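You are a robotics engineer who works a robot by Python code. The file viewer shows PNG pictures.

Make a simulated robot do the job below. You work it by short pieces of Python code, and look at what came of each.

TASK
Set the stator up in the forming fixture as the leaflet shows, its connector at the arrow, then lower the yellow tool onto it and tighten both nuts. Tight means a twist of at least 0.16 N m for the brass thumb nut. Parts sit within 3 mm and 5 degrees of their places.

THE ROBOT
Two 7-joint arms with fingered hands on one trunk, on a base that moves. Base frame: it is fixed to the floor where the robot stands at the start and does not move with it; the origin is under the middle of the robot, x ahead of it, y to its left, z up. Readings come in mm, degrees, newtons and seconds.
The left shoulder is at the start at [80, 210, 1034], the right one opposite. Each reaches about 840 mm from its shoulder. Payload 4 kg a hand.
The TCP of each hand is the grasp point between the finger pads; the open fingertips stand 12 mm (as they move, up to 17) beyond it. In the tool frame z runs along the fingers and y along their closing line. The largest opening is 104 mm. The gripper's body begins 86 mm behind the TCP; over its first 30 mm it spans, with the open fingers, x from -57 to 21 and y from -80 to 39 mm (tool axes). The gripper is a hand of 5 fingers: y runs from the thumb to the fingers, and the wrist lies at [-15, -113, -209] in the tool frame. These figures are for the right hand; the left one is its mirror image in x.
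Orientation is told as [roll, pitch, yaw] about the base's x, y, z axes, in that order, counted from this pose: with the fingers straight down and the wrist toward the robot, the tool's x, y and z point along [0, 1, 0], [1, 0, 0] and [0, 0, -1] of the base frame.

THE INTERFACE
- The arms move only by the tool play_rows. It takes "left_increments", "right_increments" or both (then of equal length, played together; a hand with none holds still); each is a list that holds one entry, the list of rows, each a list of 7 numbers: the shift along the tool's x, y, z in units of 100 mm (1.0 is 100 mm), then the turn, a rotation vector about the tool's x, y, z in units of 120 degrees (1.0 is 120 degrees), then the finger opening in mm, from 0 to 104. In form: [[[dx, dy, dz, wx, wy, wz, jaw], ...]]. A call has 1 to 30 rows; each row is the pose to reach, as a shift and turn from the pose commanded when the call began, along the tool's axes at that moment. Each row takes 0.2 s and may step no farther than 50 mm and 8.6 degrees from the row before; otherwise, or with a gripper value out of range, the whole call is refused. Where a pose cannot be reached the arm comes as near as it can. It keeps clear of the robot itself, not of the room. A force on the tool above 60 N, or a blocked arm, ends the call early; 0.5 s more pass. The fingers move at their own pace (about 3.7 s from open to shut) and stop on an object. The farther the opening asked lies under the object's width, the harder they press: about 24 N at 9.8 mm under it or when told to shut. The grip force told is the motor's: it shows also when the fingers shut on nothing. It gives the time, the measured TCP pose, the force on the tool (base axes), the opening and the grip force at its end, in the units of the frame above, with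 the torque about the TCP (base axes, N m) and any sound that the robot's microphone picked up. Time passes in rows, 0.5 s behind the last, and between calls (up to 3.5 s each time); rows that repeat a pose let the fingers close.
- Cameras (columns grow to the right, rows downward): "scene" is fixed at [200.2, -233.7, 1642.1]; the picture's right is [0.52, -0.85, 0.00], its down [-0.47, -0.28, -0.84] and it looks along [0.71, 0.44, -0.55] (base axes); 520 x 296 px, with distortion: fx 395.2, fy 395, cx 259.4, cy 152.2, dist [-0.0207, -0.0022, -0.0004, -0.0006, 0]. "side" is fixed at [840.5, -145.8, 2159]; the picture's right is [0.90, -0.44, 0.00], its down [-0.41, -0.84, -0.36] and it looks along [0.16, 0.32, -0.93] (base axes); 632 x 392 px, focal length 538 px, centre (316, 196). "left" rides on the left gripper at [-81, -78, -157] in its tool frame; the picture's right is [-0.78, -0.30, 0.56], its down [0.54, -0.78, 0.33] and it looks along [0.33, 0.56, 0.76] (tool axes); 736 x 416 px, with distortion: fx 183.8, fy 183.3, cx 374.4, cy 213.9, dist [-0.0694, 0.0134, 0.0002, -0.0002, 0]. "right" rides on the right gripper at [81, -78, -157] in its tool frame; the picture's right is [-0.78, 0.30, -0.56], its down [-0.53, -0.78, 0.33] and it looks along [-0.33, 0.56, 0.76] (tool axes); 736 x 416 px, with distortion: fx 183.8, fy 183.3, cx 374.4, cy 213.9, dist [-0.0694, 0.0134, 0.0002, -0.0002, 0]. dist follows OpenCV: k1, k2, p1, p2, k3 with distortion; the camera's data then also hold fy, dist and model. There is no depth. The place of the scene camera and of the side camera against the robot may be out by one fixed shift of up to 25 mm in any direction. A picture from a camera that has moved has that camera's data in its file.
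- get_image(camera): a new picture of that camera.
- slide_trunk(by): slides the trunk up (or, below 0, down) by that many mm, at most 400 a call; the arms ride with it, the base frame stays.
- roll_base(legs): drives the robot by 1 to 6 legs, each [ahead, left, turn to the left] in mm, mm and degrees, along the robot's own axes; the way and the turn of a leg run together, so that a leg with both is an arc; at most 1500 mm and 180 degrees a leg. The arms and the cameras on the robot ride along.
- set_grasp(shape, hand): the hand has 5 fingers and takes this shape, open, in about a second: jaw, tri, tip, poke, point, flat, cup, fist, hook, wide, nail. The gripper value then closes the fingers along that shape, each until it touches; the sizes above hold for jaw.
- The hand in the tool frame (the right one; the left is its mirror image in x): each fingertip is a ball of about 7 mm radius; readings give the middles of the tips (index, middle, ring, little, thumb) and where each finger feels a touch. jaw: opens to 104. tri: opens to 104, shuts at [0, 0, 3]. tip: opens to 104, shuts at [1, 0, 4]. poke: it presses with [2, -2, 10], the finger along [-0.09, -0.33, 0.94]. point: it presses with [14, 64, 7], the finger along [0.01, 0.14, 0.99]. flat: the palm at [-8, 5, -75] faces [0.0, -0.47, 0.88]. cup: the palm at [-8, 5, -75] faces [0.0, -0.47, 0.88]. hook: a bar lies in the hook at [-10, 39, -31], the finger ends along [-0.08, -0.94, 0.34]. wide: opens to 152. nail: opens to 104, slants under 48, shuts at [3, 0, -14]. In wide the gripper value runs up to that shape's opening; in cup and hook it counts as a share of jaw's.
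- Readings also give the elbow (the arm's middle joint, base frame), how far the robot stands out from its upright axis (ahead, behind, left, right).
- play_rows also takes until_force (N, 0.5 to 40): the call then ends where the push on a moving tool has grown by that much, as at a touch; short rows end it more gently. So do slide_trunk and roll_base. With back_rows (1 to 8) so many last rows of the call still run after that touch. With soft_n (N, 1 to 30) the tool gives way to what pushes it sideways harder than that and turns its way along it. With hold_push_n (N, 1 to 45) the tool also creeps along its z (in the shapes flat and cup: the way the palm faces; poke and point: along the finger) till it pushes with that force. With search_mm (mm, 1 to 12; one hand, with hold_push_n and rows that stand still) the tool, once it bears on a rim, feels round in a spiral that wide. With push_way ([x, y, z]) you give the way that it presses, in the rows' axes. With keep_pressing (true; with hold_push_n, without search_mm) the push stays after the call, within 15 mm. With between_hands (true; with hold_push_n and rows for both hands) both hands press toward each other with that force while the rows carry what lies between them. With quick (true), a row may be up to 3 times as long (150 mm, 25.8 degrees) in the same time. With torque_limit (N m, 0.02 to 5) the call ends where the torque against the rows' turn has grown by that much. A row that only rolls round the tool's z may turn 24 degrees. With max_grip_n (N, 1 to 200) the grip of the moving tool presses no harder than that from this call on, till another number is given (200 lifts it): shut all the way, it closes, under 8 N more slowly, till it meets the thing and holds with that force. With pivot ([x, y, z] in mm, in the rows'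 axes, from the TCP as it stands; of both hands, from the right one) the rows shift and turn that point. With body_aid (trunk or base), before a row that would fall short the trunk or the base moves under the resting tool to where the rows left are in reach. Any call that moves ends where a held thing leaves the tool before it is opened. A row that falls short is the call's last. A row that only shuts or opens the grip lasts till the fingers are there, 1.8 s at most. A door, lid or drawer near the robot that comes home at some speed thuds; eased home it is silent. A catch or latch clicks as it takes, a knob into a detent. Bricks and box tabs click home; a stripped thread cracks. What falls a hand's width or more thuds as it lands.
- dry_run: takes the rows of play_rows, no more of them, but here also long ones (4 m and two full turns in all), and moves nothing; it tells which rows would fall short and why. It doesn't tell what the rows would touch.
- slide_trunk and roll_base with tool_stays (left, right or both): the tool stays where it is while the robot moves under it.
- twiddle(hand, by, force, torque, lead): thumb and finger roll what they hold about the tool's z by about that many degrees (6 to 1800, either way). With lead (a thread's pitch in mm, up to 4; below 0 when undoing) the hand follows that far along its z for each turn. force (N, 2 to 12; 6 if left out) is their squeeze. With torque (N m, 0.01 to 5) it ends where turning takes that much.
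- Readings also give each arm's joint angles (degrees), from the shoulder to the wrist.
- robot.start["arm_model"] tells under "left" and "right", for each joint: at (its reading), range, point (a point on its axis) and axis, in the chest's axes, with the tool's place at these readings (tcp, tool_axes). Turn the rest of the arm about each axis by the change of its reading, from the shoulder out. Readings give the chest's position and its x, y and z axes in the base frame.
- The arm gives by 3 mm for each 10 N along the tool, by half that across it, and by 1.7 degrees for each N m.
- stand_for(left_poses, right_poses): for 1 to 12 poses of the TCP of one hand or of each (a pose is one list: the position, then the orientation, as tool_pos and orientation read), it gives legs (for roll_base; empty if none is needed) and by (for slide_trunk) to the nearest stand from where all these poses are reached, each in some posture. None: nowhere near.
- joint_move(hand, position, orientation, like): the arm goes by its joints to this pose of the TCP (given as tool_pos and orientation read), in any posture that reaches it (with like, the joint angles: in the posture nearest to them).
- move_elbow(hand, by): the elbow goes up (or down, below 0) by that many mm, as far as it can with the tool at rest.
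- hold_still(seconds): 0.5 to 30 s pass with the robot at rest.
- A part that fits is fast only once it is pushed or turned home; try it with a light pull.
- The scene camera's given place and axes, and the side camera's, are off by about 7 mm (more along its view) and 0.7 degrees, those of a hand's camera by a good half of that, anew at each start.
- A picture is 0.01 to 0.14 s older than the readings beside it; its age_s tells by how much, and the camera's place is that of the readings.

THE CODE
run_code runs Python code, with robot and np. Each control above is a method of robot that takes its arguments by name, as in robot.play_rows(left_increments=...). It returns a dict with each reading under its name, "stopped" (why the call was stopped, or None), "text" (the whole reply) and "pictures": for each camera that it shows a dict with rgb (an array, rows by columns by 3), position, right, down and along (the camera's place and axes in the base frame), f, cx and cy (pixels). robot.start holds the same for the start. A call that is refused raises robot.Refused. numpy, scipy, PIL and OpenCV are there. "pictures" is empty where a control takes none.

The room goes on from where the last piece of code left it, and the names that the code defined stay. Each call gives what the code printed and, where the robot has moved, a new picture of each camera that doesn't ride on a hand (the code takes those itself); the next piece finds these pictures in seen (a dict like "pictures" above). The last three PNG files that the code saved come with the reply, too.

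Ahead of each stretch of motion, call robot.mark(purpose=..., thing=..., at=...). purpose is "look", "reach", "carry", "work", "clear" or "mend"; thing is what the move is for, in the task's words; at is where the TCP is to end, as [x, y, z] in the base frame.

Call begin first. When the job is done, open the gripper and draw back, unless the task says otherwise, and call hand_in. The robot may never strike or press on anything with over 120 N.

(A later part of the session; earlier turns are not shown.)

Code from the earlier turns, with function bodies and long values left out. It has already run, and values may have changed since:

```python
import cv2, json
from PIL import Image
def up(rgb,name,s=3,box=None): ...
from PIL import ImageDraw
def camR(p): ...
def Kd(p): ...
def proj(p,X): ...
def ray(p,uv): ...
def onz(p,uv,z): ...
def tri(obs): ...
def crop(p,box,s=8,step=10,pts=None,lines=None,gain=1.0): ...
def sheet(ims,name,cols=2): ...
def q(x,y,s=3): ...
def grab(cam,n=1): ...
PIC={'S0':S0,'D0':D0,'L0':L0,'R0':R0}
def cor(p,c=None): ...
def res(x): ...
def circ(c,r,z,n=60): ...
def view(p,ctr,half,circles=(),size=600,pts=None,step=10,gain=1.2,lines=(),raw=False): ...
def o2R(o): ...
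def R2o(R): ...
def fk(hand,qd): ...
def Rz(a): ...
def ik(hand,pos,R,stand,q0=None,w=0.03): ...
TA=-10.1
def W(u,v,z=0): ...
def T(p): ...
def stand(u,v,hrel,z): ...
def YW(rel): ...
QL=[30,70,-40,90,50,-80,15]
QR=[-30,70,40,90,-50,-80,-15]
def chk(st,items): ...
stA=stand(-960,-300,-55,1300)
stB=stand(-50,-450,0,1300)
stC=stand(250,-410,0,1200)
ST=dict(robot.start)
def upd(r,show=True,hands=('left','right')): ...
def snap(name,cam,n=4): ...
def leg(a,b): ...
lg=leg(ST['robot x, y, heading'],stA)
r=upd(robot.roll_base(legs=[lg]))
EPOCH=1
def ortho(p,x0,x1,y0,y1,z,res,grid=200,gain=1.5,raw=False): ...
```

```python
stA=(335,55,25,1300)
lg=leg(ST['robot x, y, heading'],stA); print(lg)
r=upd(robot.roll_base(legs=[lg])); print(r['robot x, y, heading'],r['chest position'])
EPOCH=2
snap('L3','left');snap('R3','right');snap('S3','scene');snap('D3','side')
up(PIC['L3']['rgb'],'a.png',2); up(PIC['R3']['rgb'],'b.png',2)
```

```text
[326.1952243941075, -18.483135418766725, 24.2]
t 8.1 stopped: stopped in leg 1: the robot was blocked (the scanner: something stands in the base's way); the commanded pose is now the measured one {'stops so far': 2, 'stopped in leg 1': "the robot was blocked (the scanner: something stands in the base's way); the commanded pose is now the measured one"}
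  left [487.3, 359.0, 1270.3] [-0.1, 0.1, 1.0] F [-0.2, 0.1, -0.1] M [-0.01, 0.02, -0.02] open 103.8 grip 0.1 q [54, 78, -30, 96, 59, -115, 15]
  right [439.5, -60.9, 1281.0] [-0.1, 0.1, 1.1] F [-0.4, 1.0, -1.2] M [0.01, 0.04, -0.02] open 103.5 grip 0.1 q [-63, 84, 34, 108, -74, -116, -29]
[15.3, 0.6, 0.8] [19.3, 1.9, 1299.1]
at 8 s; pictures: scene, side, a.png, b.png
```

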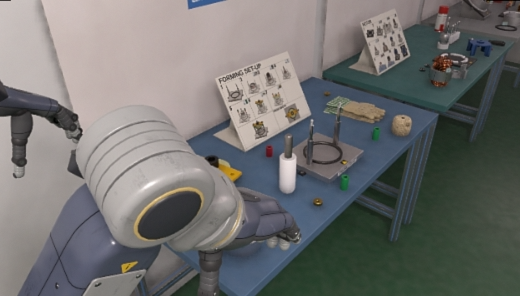

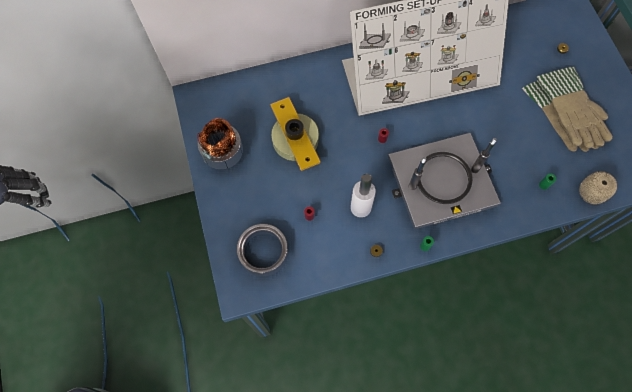

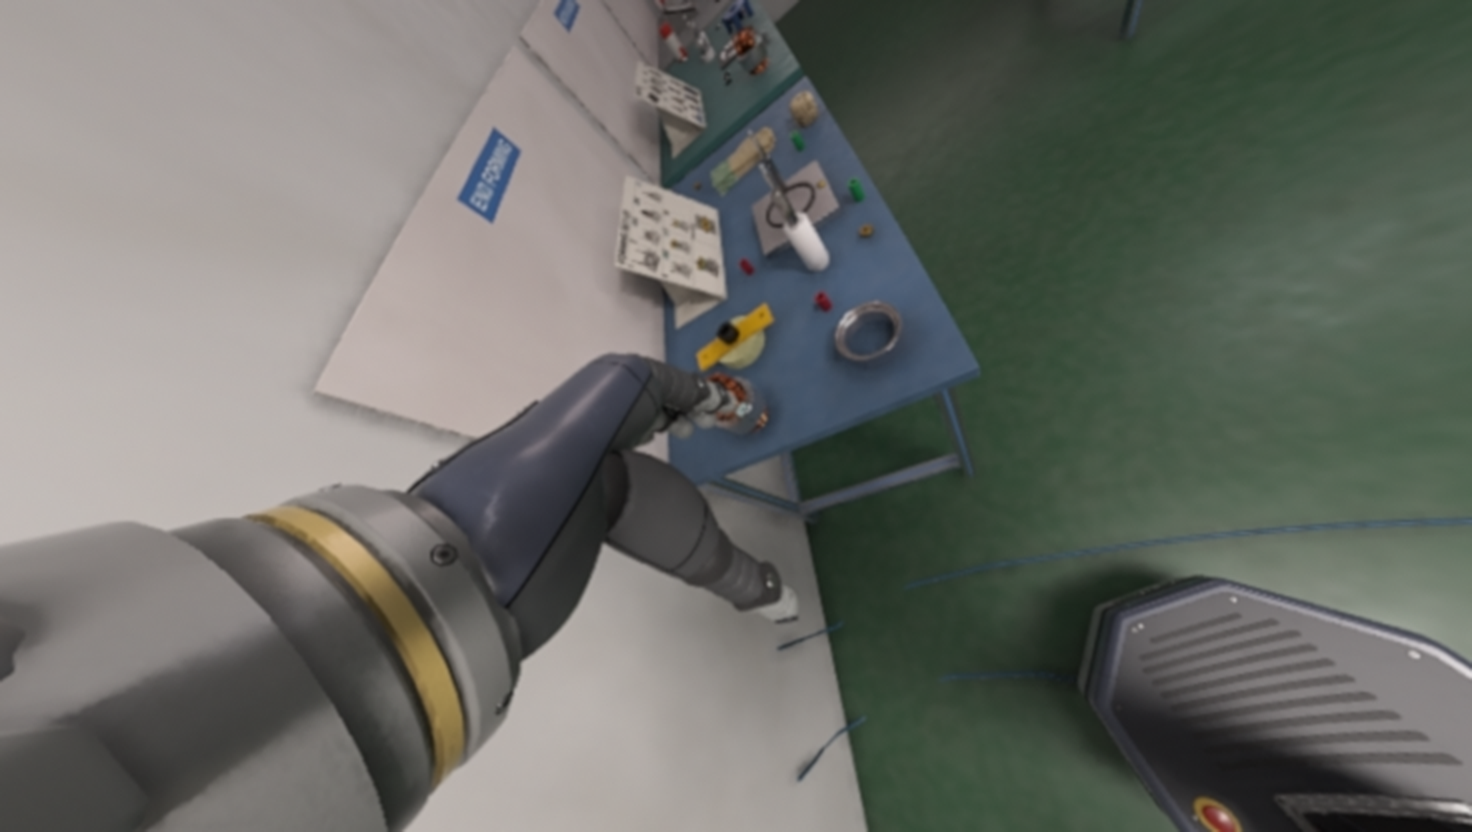

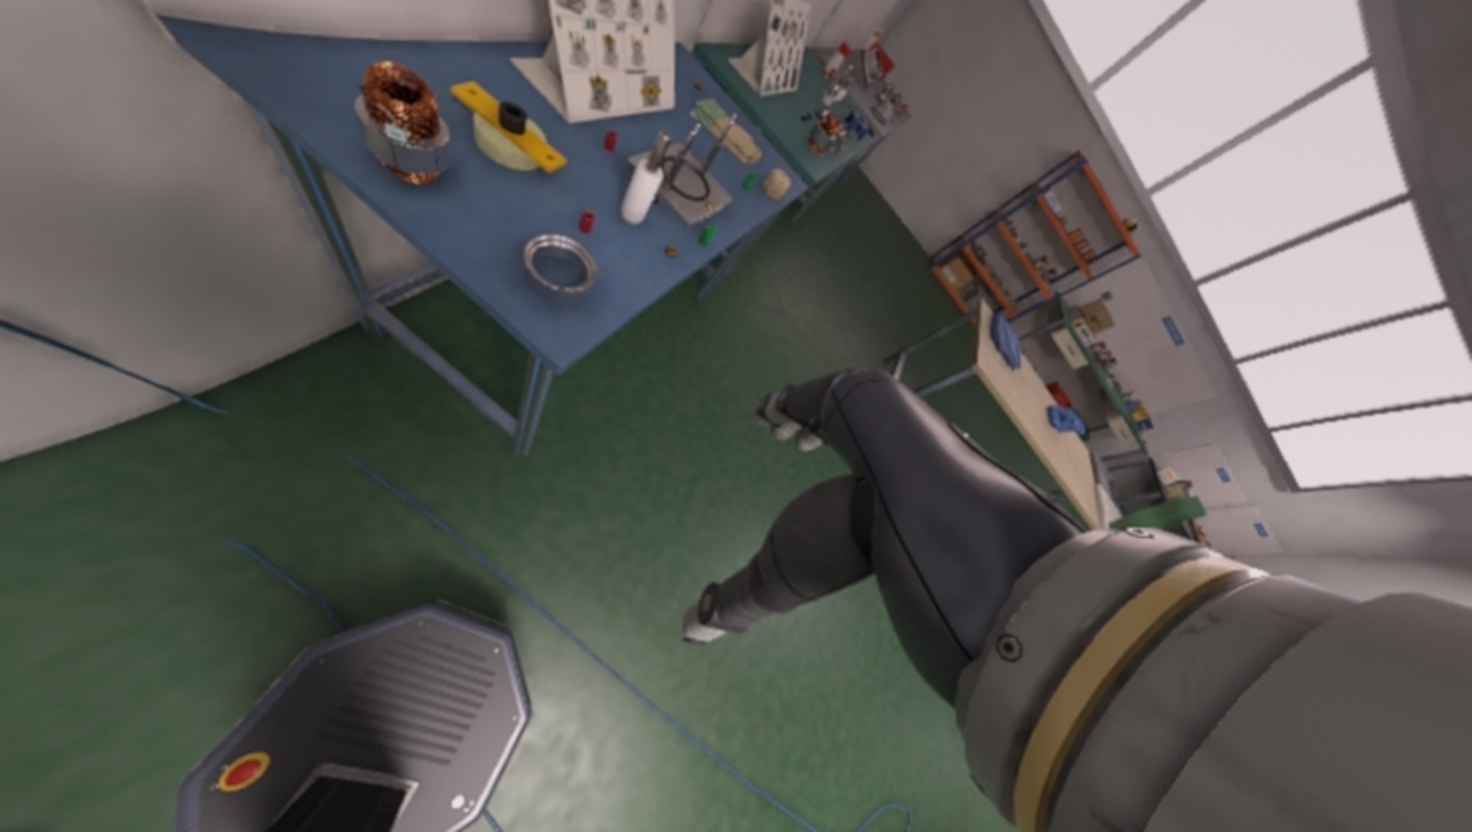

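```python
b=ST['robot x, y, heading']; m=(115,125,b[2]); stA=(350,85,25,1300)
r=upd(robot.roll_base(legs=[leg(b,m),leg(m,stA)])); print(r['robot x, y, heading'],r['chest position'])
```

```text
t 11.0 stopped: stopped in leg 1: the robot was blocked (the scanner: something stands in the base's way); the commanded pose is now the measured one {'stops so far': 3, 'stopped in leg 1': "the robot was blocked (the scanner: something stands in the base's way); the commanded pose is now the measured one"}
  left [507.9, 383.1, 1270.3] [-0.1, 0.1, 1.0] F [-0.5, -0.5, 0.4] M [0.01, -0.01, -0.03] open 103.8 grip 0.0 q [54, 78, -30, 97, 59, -116, 16]
  right [458.4, -37.8, 1281.8] [-0.1, 0.1, 1.0] F [0.7, 0.4, 0.2] M [-0.03, -0.02, 0.0] open 103.5 grip 0.1 q [-63, 84, 34, 108, -74, -116, -29]
[34.5, 19.4, 1.1] [40.0, 28.7, 1297.7]
at 11 s; pictures: scene, side
```

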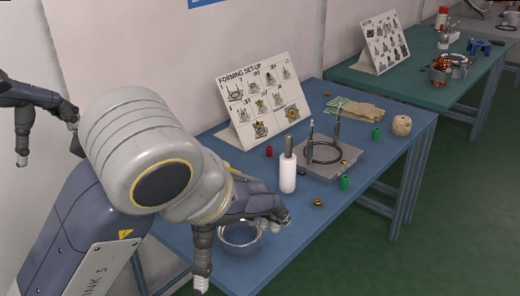

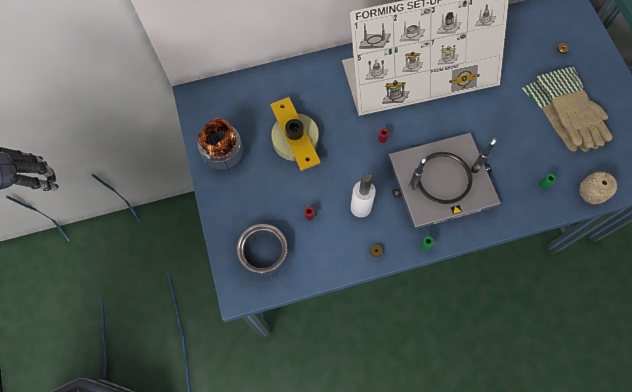

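```python
robot.mark(purpose='mend',thing='way round the lead on the floor to the bench',at=[865,240,825])
b=ST['robot x, y, heading']; m=(-150,-230,-35)
r=upd(robot.roll_base(legs=[leg(b,m)])); print(r['robot x, y, heading'],r['chest position'])
EPOCH=3
snap('L4','left');snap('R4','right')
up(PIC['L4']['rgb'],'a.png',2); up(PIC['R4']['rgb'],'b.png',2)
sheet([ortho(PIC[k],-2000,2400,-4200,1200,0,6,400) for k in('L4','R4')],'c.png')
```

```text
t 13.7 stopped: None {'stops so far': 3}
  left [439.4, -221.1, 1270.5] [0.0, 0.1, -35.6] F [0.5, 0.0, 0.6] M [0.02, -0.01, -0.02] open 103.8 grip 0.1 q [54, 78, -30, 97, 59, -115, 15]
  right [148.4, -528.2, 1282.0] [-0.1, 0.1, -35.5] F [0.1, -0.8, 0.0] M [0.01, 0.02, 0.02] open 103.5 grip 0.1 q [-63, 84, 34, 108, -74, -116, -29]
[-153.1, -225.9, -35.5] [-149.0, -227.3, 1297.3]
at 14 s; pictures: scene, side, a.png, b.png, c.png
```

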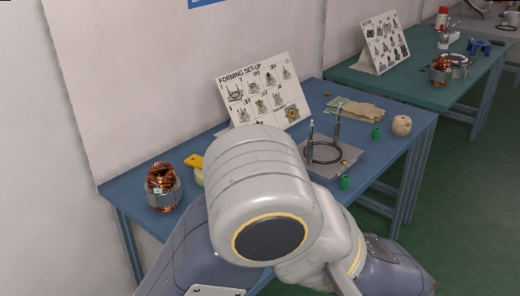

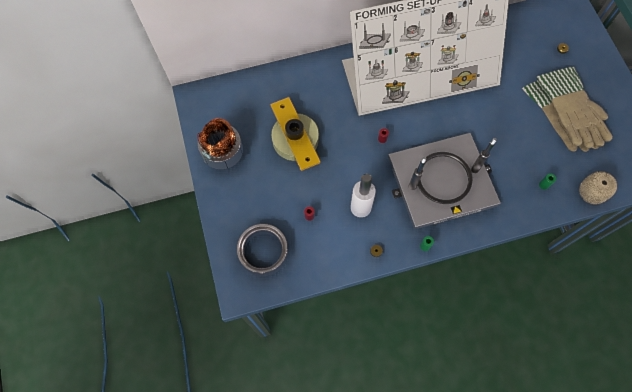

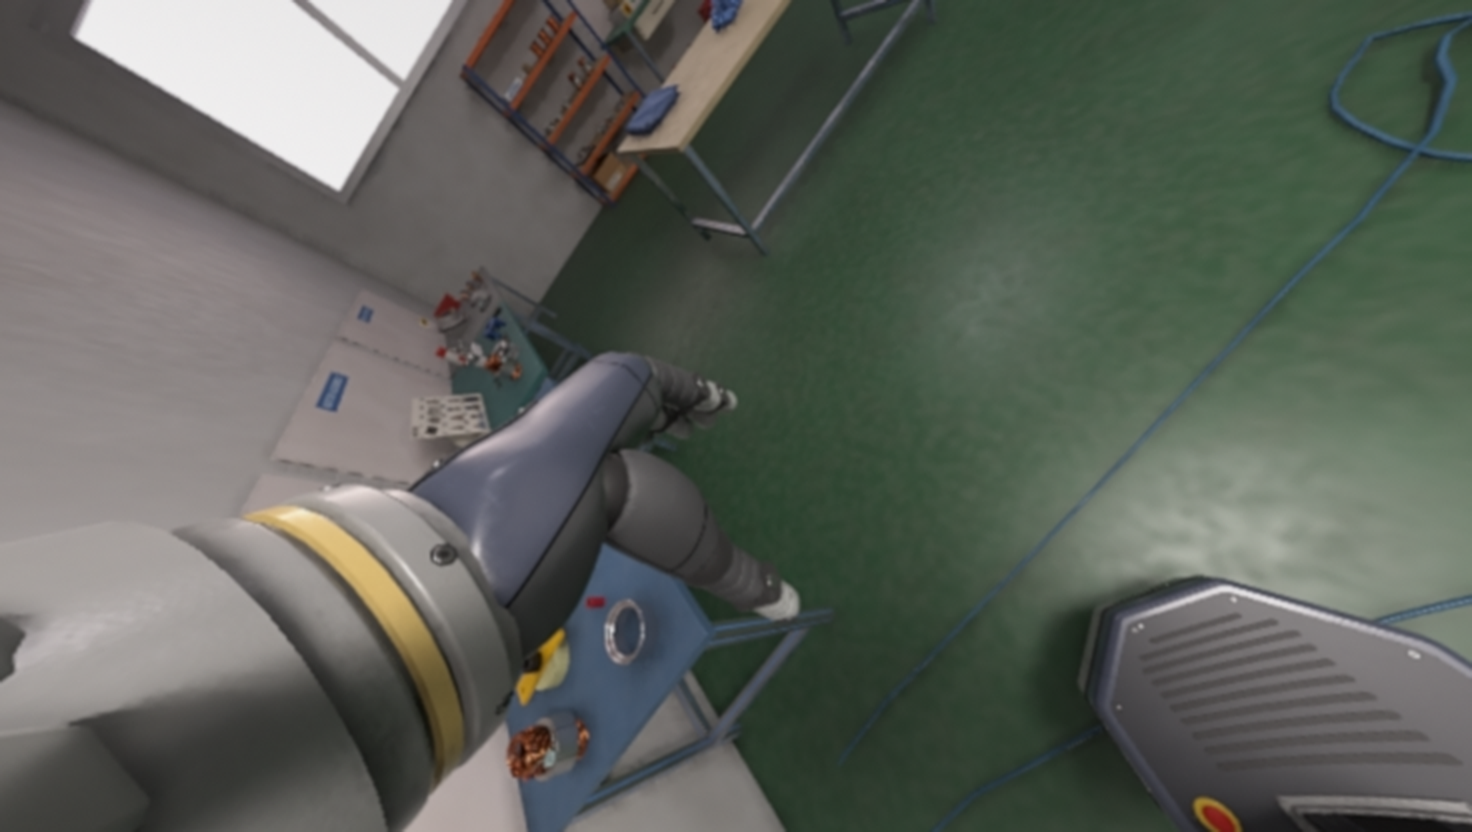

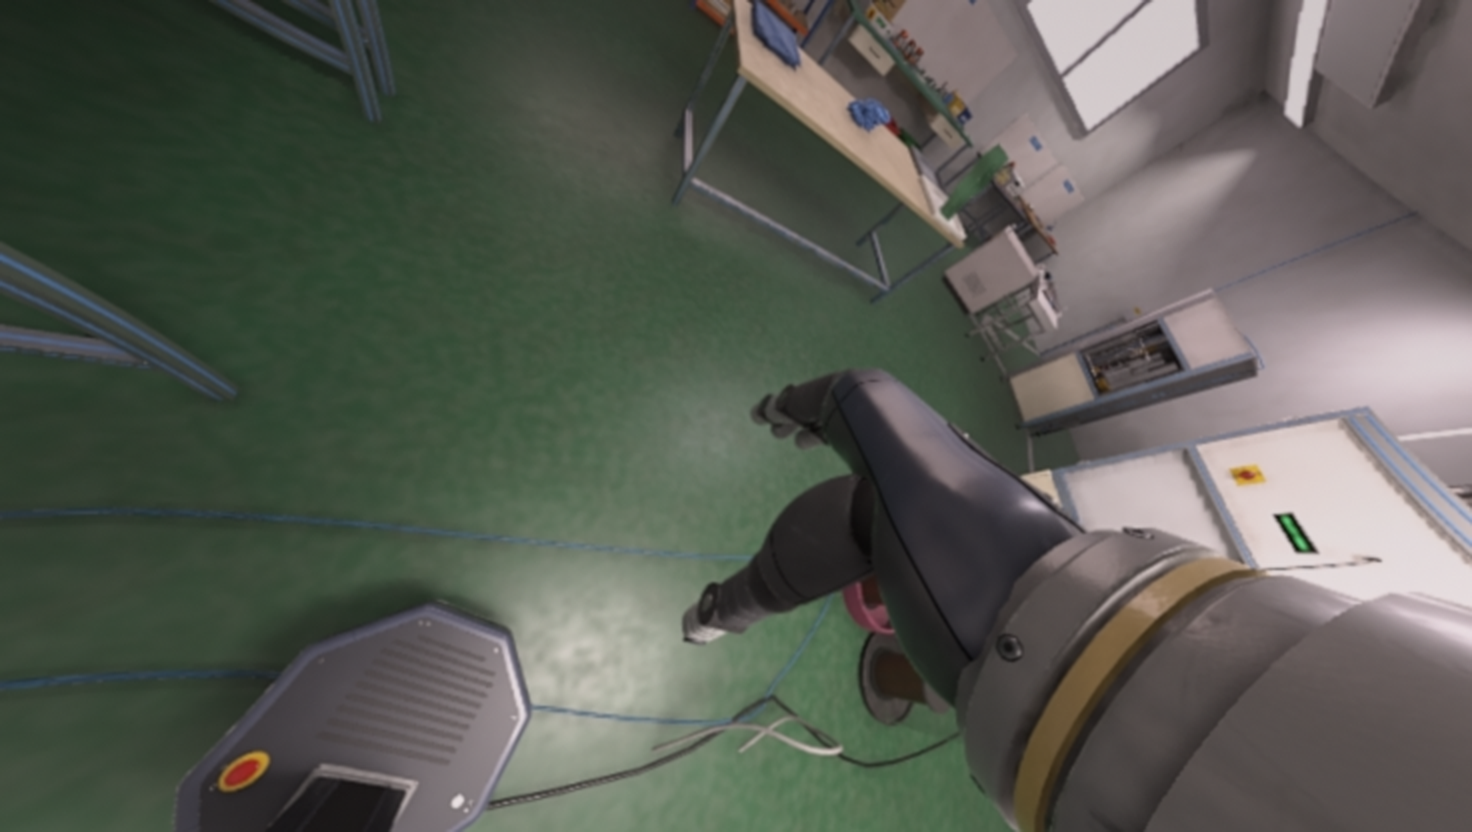

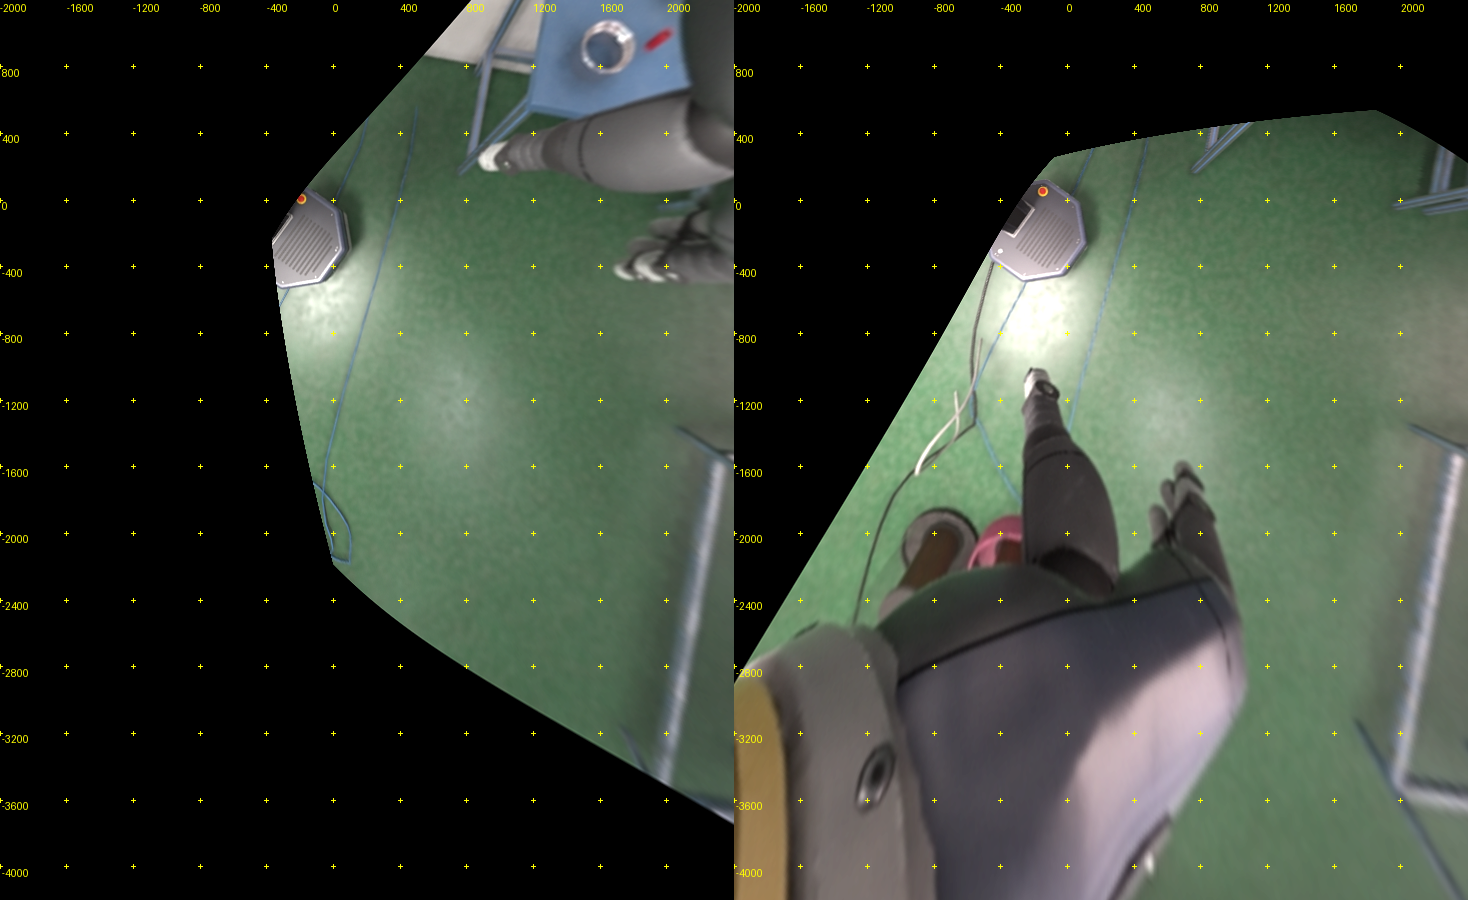

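```python
robot.mark(purpose='reach',thing='support ring and stator',at=[865,240,825])
b=ST['robot x, y, heading']; m=(450,-850,5)
r=upd(robot.roll_base(legs=[leg(b,m)])); print(r['robot x, y, heading'],r['chest position'])
EPOCH=4
snap('L5','left');snap('R5','right')
up(PIC['L5']['rgb'],'a.png',1.5); up(PIC['R5']['rgb'],'b.png',1.5)
sheet([ortho(PIC[k],-1200,2400,-2800,1200,0,6,400) for k in('L5','R5')],'c.png')
```

```text
t 19.7 stopped: stopped in leg 1: the robot was blocked (the scanner: something stands in the base's way); the commanded pose is now the measured one {'stops so far': 4, 'stopped in leg 1': "the robot was blocked (the scanner: something stands in the base's way); the commanded pose is now the measured one"}
  left [509.8, -286.2, 1270.7] [-0.1, 0.1, -28.1] F [-0.6, -0.9, 0.5] M [0.03, 0.03, 0.01] open 103.8 grip 0.0 q [54, 78, -30, 96, 59, -116, 15]
  right [261.6, -628.3, 1280.7] [-0.1, 0.2, -28.1] F [-0.6, 0.5, 0.3] M [-0.02, 0.01, -0.01] open 103.5 grip 0.1 q [-63, 84, 34, 108, -74, -116, -29]
[-75.8, -367.3, -28.2] [-72.4, -367.3, 1297.7]
at 20 s; pictures: scene, side, a.png, b.png, c.png
```

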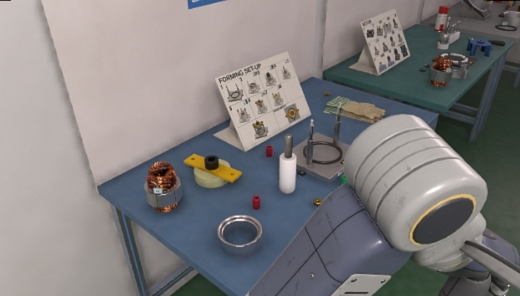

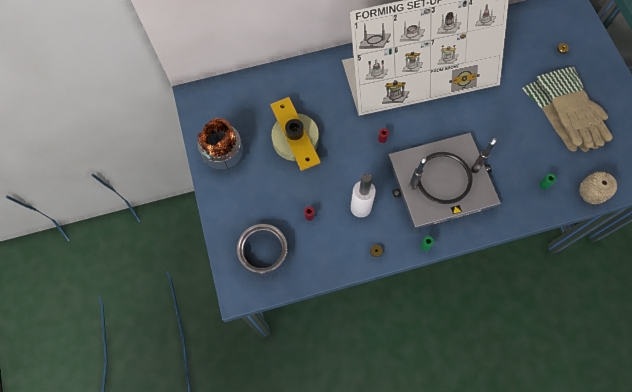

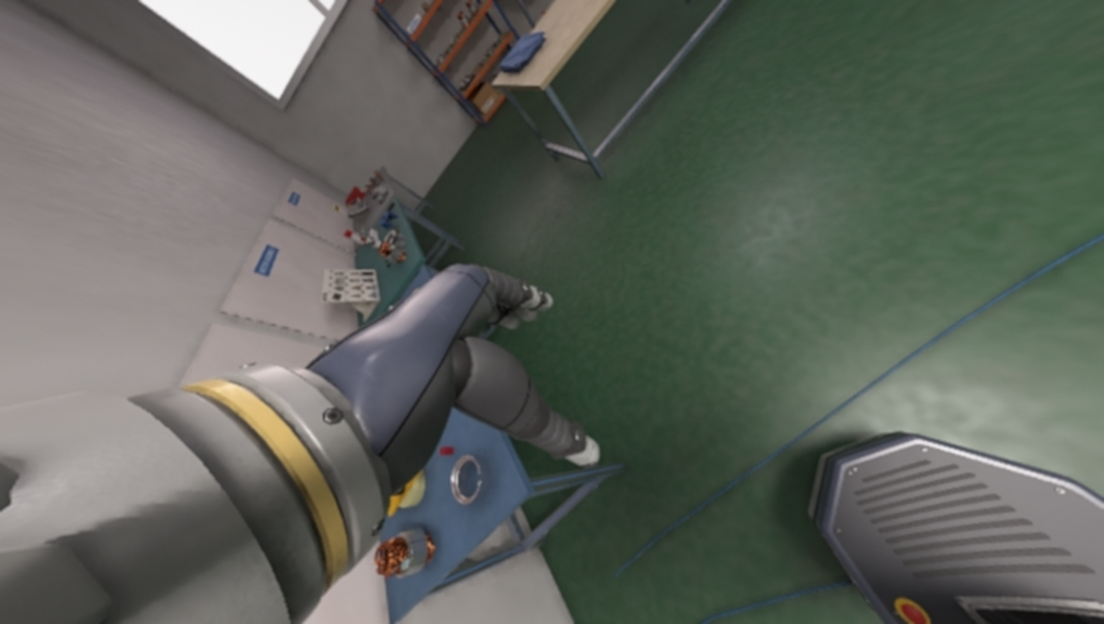

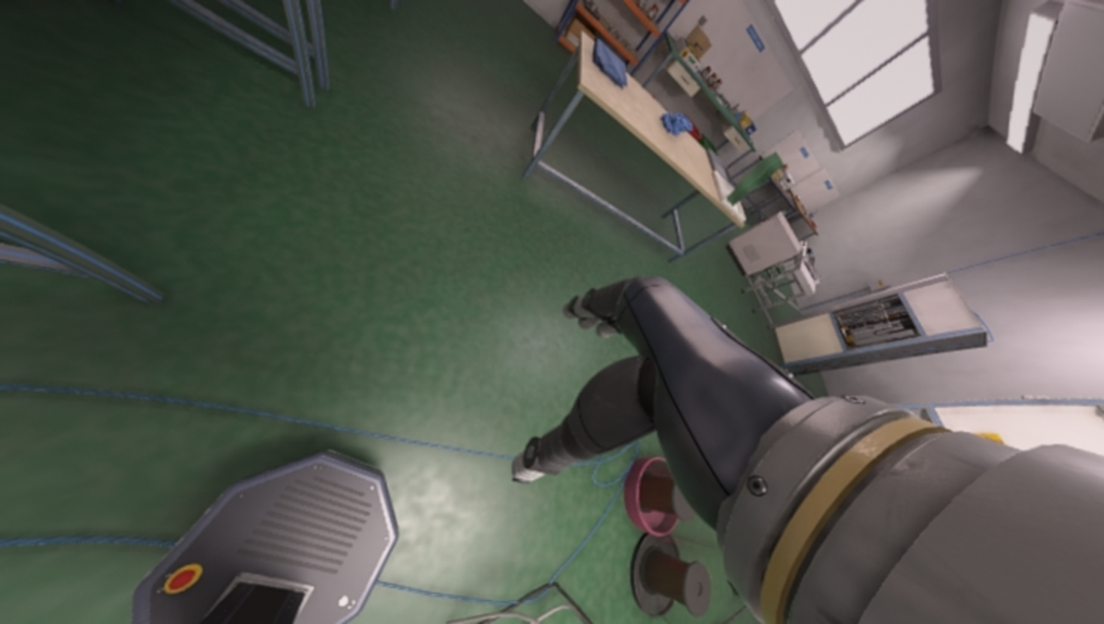

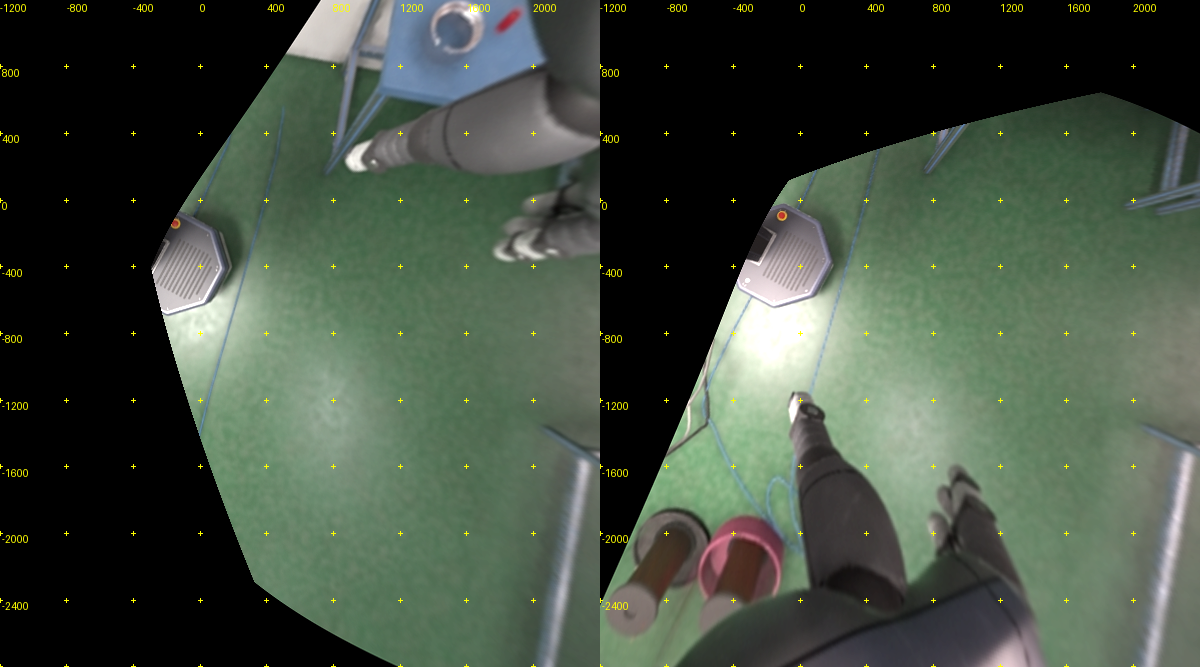

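```python
snap('L5','left',12);snap('R5','right',12);snap('D5','side',12)
from scipy import ndimage as ndi
eh=np.array([np.cos(np.radians(-106)),np.sin(np.radians(-106)),0]); nh=np.array([-eh[1],eh[0],0]); oh=np.array([380,0,0.])
ss=np.arange(-700,2200,3.); ls=np.arange(-700,500,3.)
def strip(p,z=0):
    Sg,Lg=np.meshgrid(ss,ls); P=oh+Sg.reshape(-1,1)*eh+Lg.reshape(-1,1)*nh+[0,0,z]; pc=cor(p)
    uv=proj(pc,P); Xc=(P-pc['position'])@camR(pc).T
    uv[(Xc[:,2]<=0)|(np.hypot(Xc[:,0],Xc[:,1])>2.8*Xc[:,2])]=-10
    return cv2.remap(p['rgbf'].astype('f4'),uv[:,0].reshape(Sg.shape).astype('f4'),uv[:,1].reshape(Sg.shape).astype('f4'),cv2.INTER_CUBIC)
keys=['D5','L5','L4','R5','R2','L2','R4']
SP={k:strip(PIC[k]) for k in keys}
print('slope',{k:round(float((PIC[k]['position']-oh)@nh/PIC[k]['position'][2]),3) for k in keys})
for s0 in range(-550,1900,150):
    row=[]
    for k in keys:
        a=SP[k][:,(ss>s0-20)&(ss<s0+20)].mean(1); m=np.abs(ls)<70; bl=(a[:,2]-a[:,1])[m]; bl=bl-np.median(bl); w=np.clip(bl-0.4*bl.max(),0,None)
        row.append(round(float((w*ls[m]).sum()/w.sum()),1) if bl.max()>8 and a[m].min()>3 else None)
    print(s0,row)
sheet([Image.fromarray(np.clip(SP[k]*1.6,0,255).astype(np.uint8)).resize((1450,600)) for k in('L5','R4','R5')],'a.png',1)
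sheet([crop(PIC['D5'],(60,160,220,392),5,20,gain=1.8),crop(PIC['R5'],(300,270,500,416),5,20,gain=1.6)],'b.png')
crop(PIC['L4'],(560,0,736,200),6,20,gain=1.6).save('c.png')
```

```text
slope {'D5': 0.224, 'L5': 0.077, 'L4': 0.012, 'R5': 0.001, 'R2': -0.017, 'L2': -0.031, 'R4': -0.085}
-550 [-36.3, -35.8, -36.3, None, -42.0, -34.0, None]
-400 [-15.8, -15.0, -14.8, None, -21.2, -13.0, None]
-250 [-1.5, 0.4, 0.7, 3.0, -6.4, 1.9, 3.3]
-100 [None, 4.1, 4.6, 6.7, -2.5, 6.1, 7.4]
50 [None, 8.2, 8.4, 10.8, 1.3, 9.5, 11.2]
200 [None, 9.5, 10.4, 12.0, 2.8, 11.3, 12.0]
350 [None, 8.7, 9.4, 11.0, 2.4, 10.4, 11.8]
500 [None, 8.5, 9.1, 10.8, 2.2, 9.7, 11.0]
650 [None, 8.1, 8.6, 10.2, 1.9, None, 10.5]
800 [None, 7.6, 8.5, 9.7, 1.9, None, 10.4]
950 [None, 7.4, 7.9, 9.5, 1.2, None, 10.1]
1100 [None, 7.1, 7.6, 9.3, 1.1, None, 9.5]
1250 [None, 8.6, 9.3, None, 3.4, None, 12.4]
1400 [None, None, 14.2, None, -3.1, None, -40.2]
1550 [None, None, 19.0, 43.0, None, None, None]
1700 [None, None, None, 48.5, None, None, None]
1850 [None, None, None, -31.6, None, None, None]
at 20 s; pictures: a.png, b.png, c.png
```

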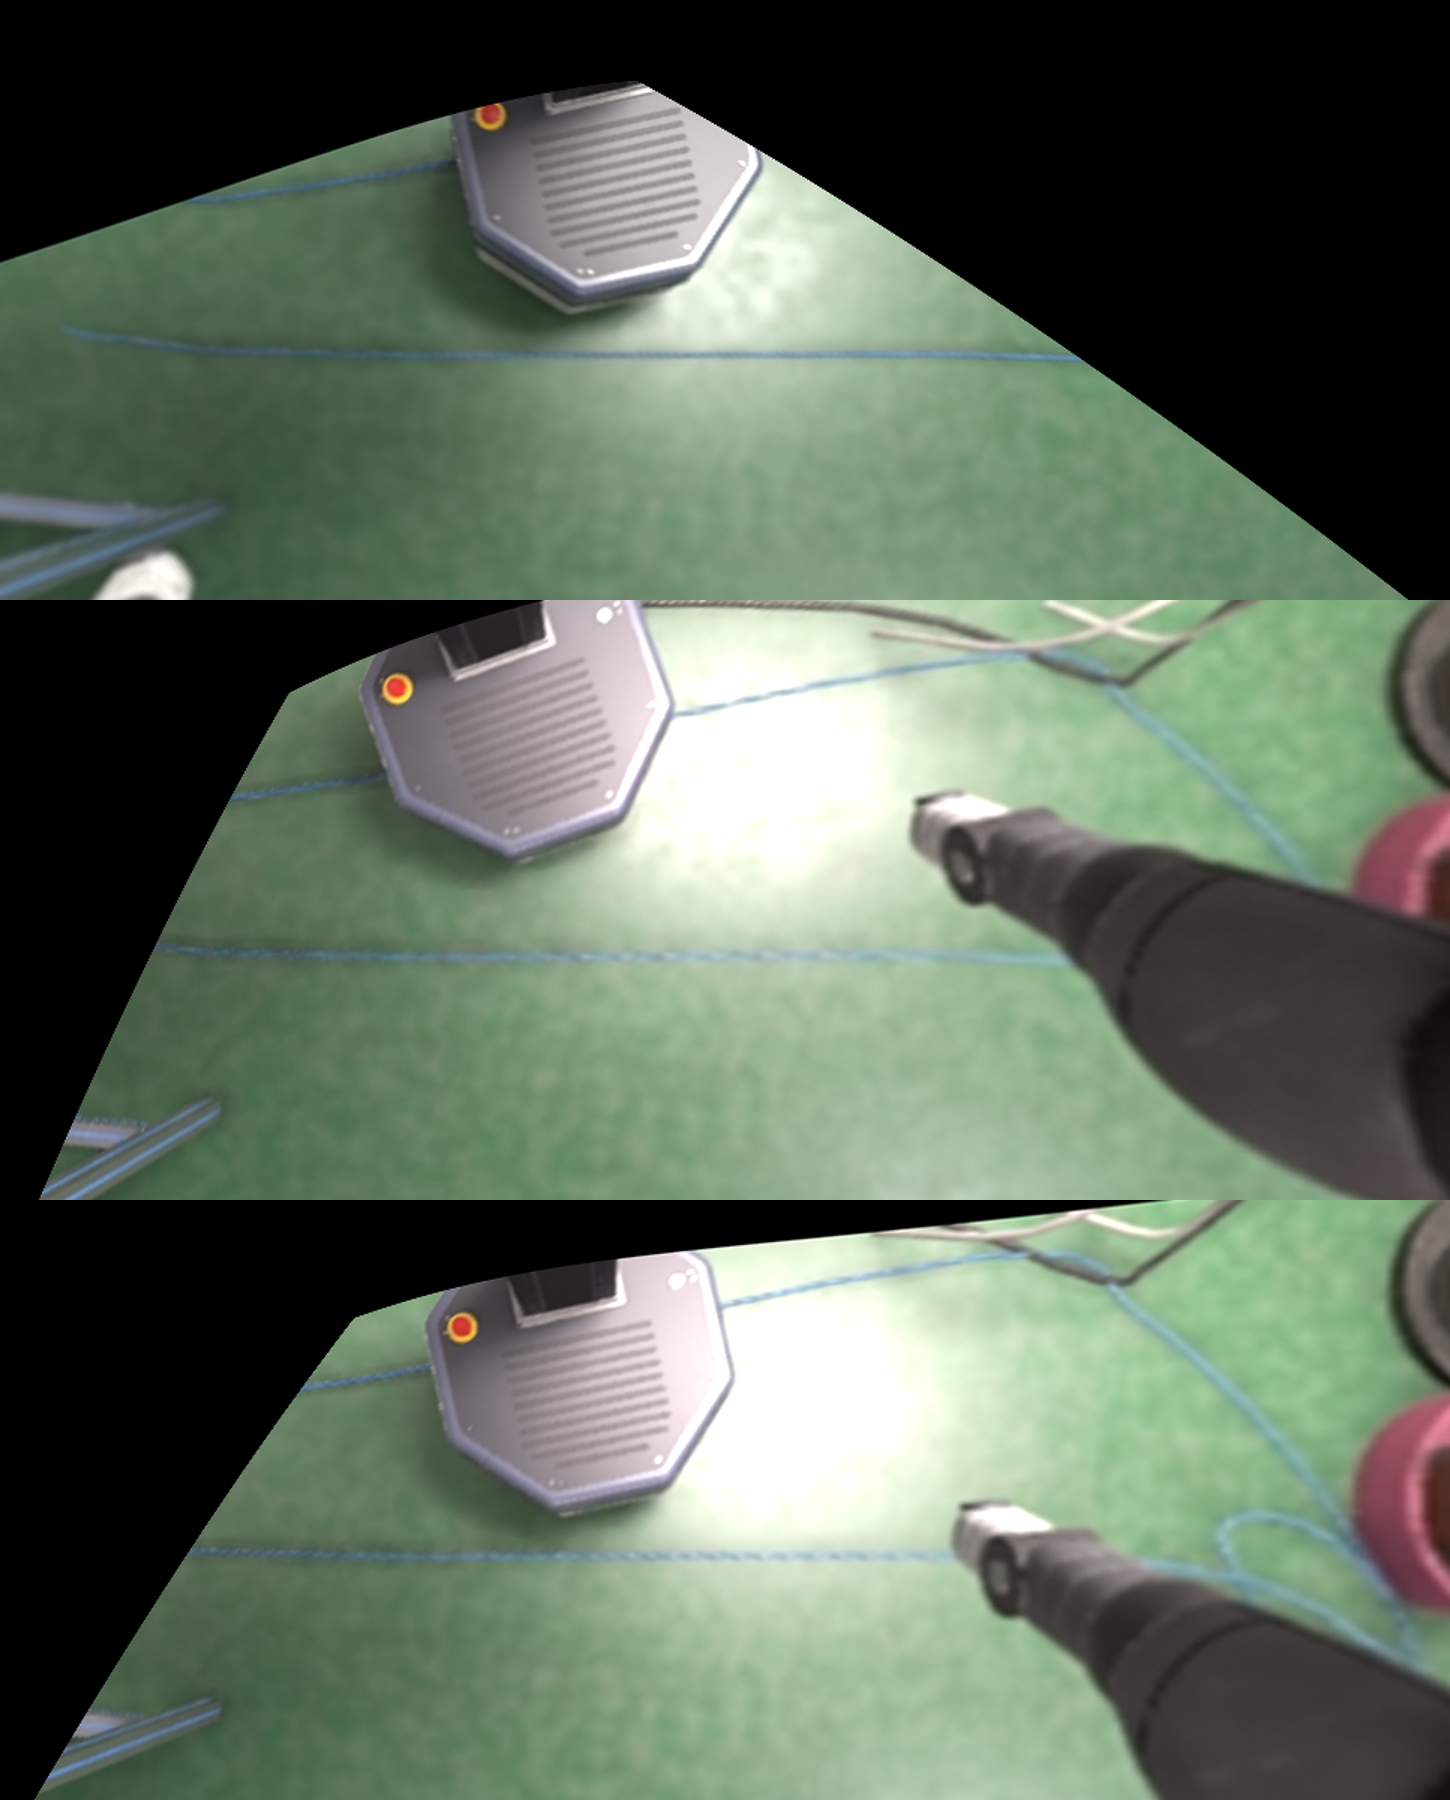

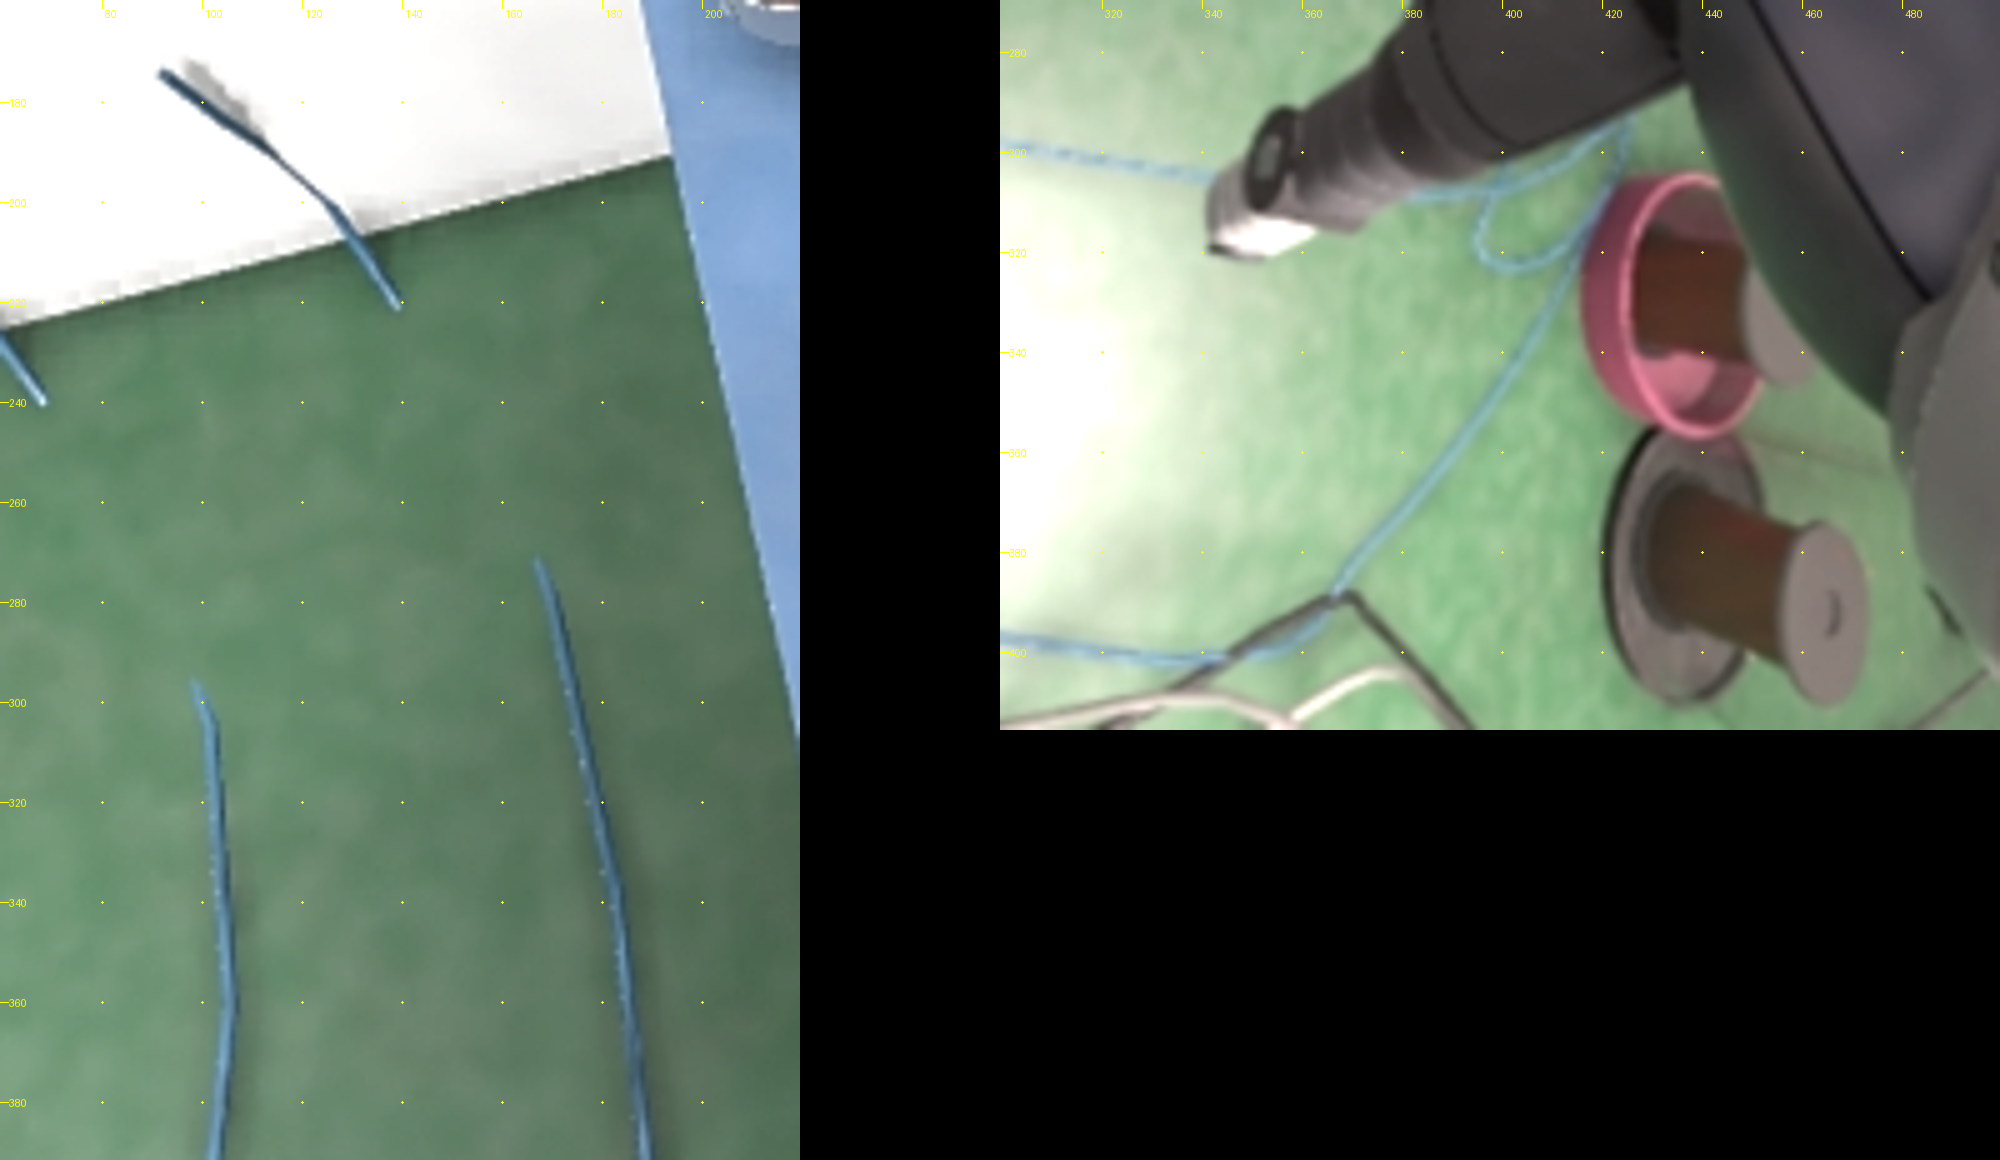

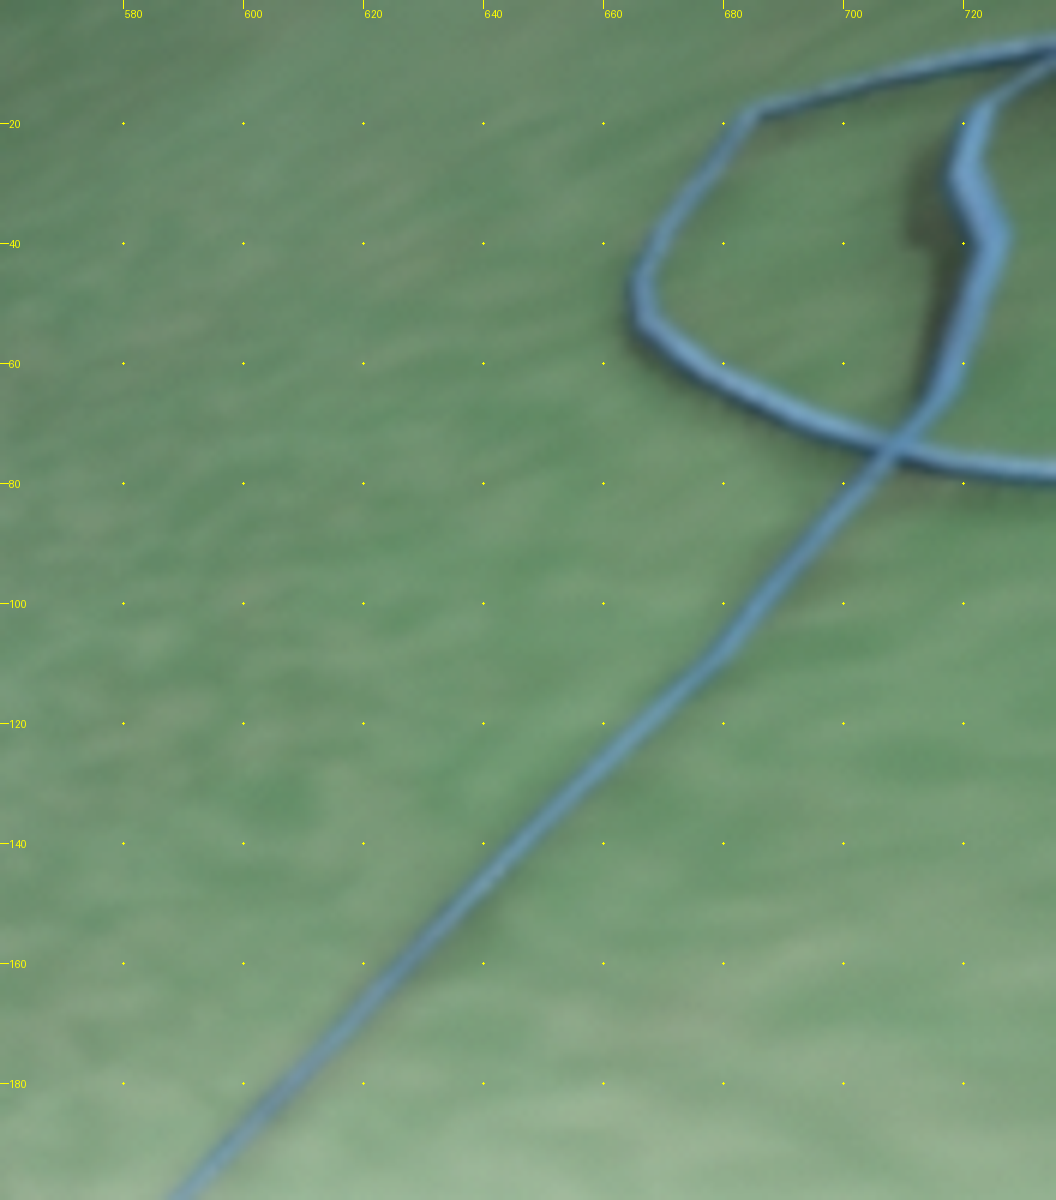

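```python
def pano(p,a0=100,a1=-170,e0=50,e1=-75,res=0.16,gain=1.5):
    A,E=np.meshgrid(np.radians(np.arange(a0,a1,-res)),np.radians(np.arange(e0,e1,-res)))
    V=np.stack([np.cos(E)*np.cos(A),np.cos(E)*np.sin(A),np.sin(E)],-1).reshape(-1,3); pc=cor(p)
    uv=proj(pc,pc['position']+V*1000); Xc=V@camR(pc).T
    uv[(Xc[:,2]<=0)|(np.hypot(Xc[:,0],Xc[:,1])>2.8*Xc[:,2])]=-10
    im=cv2.remap(p['rgb'],uv[:,0].reshape(A.shape).astype('f4'),uv[:,1].reshape(A.shape).astype('f4'),cv2.INTER_CUBIC)
    im=Image.fromarray(np.clip(im*gain,0,255).astype(np.uint8)); d=ImageDraw.Draw(im)
    for a in range(a0//10*10,a1,-10): d.text(((a0-a)/res,2),str(a),fill=(255,255,0))
    for e in range(e0//10*10,e1,-10): d.text((2,(e0-e)/res),str(e),fill=(255,255,0))
    return im
sheet([pano(PIC[k],10,-150,45,-60,0.12) for k in('R4','R5')],'a.png',1)
for h in (0,-30,-60):
    print(h,robot.stand_for(right_poses=[[865,240,825,0,0,45+h]])['text'])
print(robot.stand_for(right_poses=[[900,-800,900,0,0,-20]],left_poses=[[1040,-420,900,0,0,-20]])['text'])
print(robot.stand_for(right_poses=[list(W(0,0,850))+YW(15)],left_poses=[list(W(0,0,925))+YW(-30),[879,540,898,0,0,30]])['text'])
```

```text
0 legs: [[225.0, 675.0, 0.0]]
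by: -200.0
-30 legs: [[225.0, 675.0, 0.0]]
by: -200.0
-60 legs: [[150.0, 750.0, 0.0]]
by: -100.0
legs: [[525.0, 225.0, 0.0]]
by: 0.0
legs: [[825.0, 825.0, 0.0], [0.0, 0.0, 30.0]]
by: -100.0
at 20 s; pictures: scene, side, a.png
```

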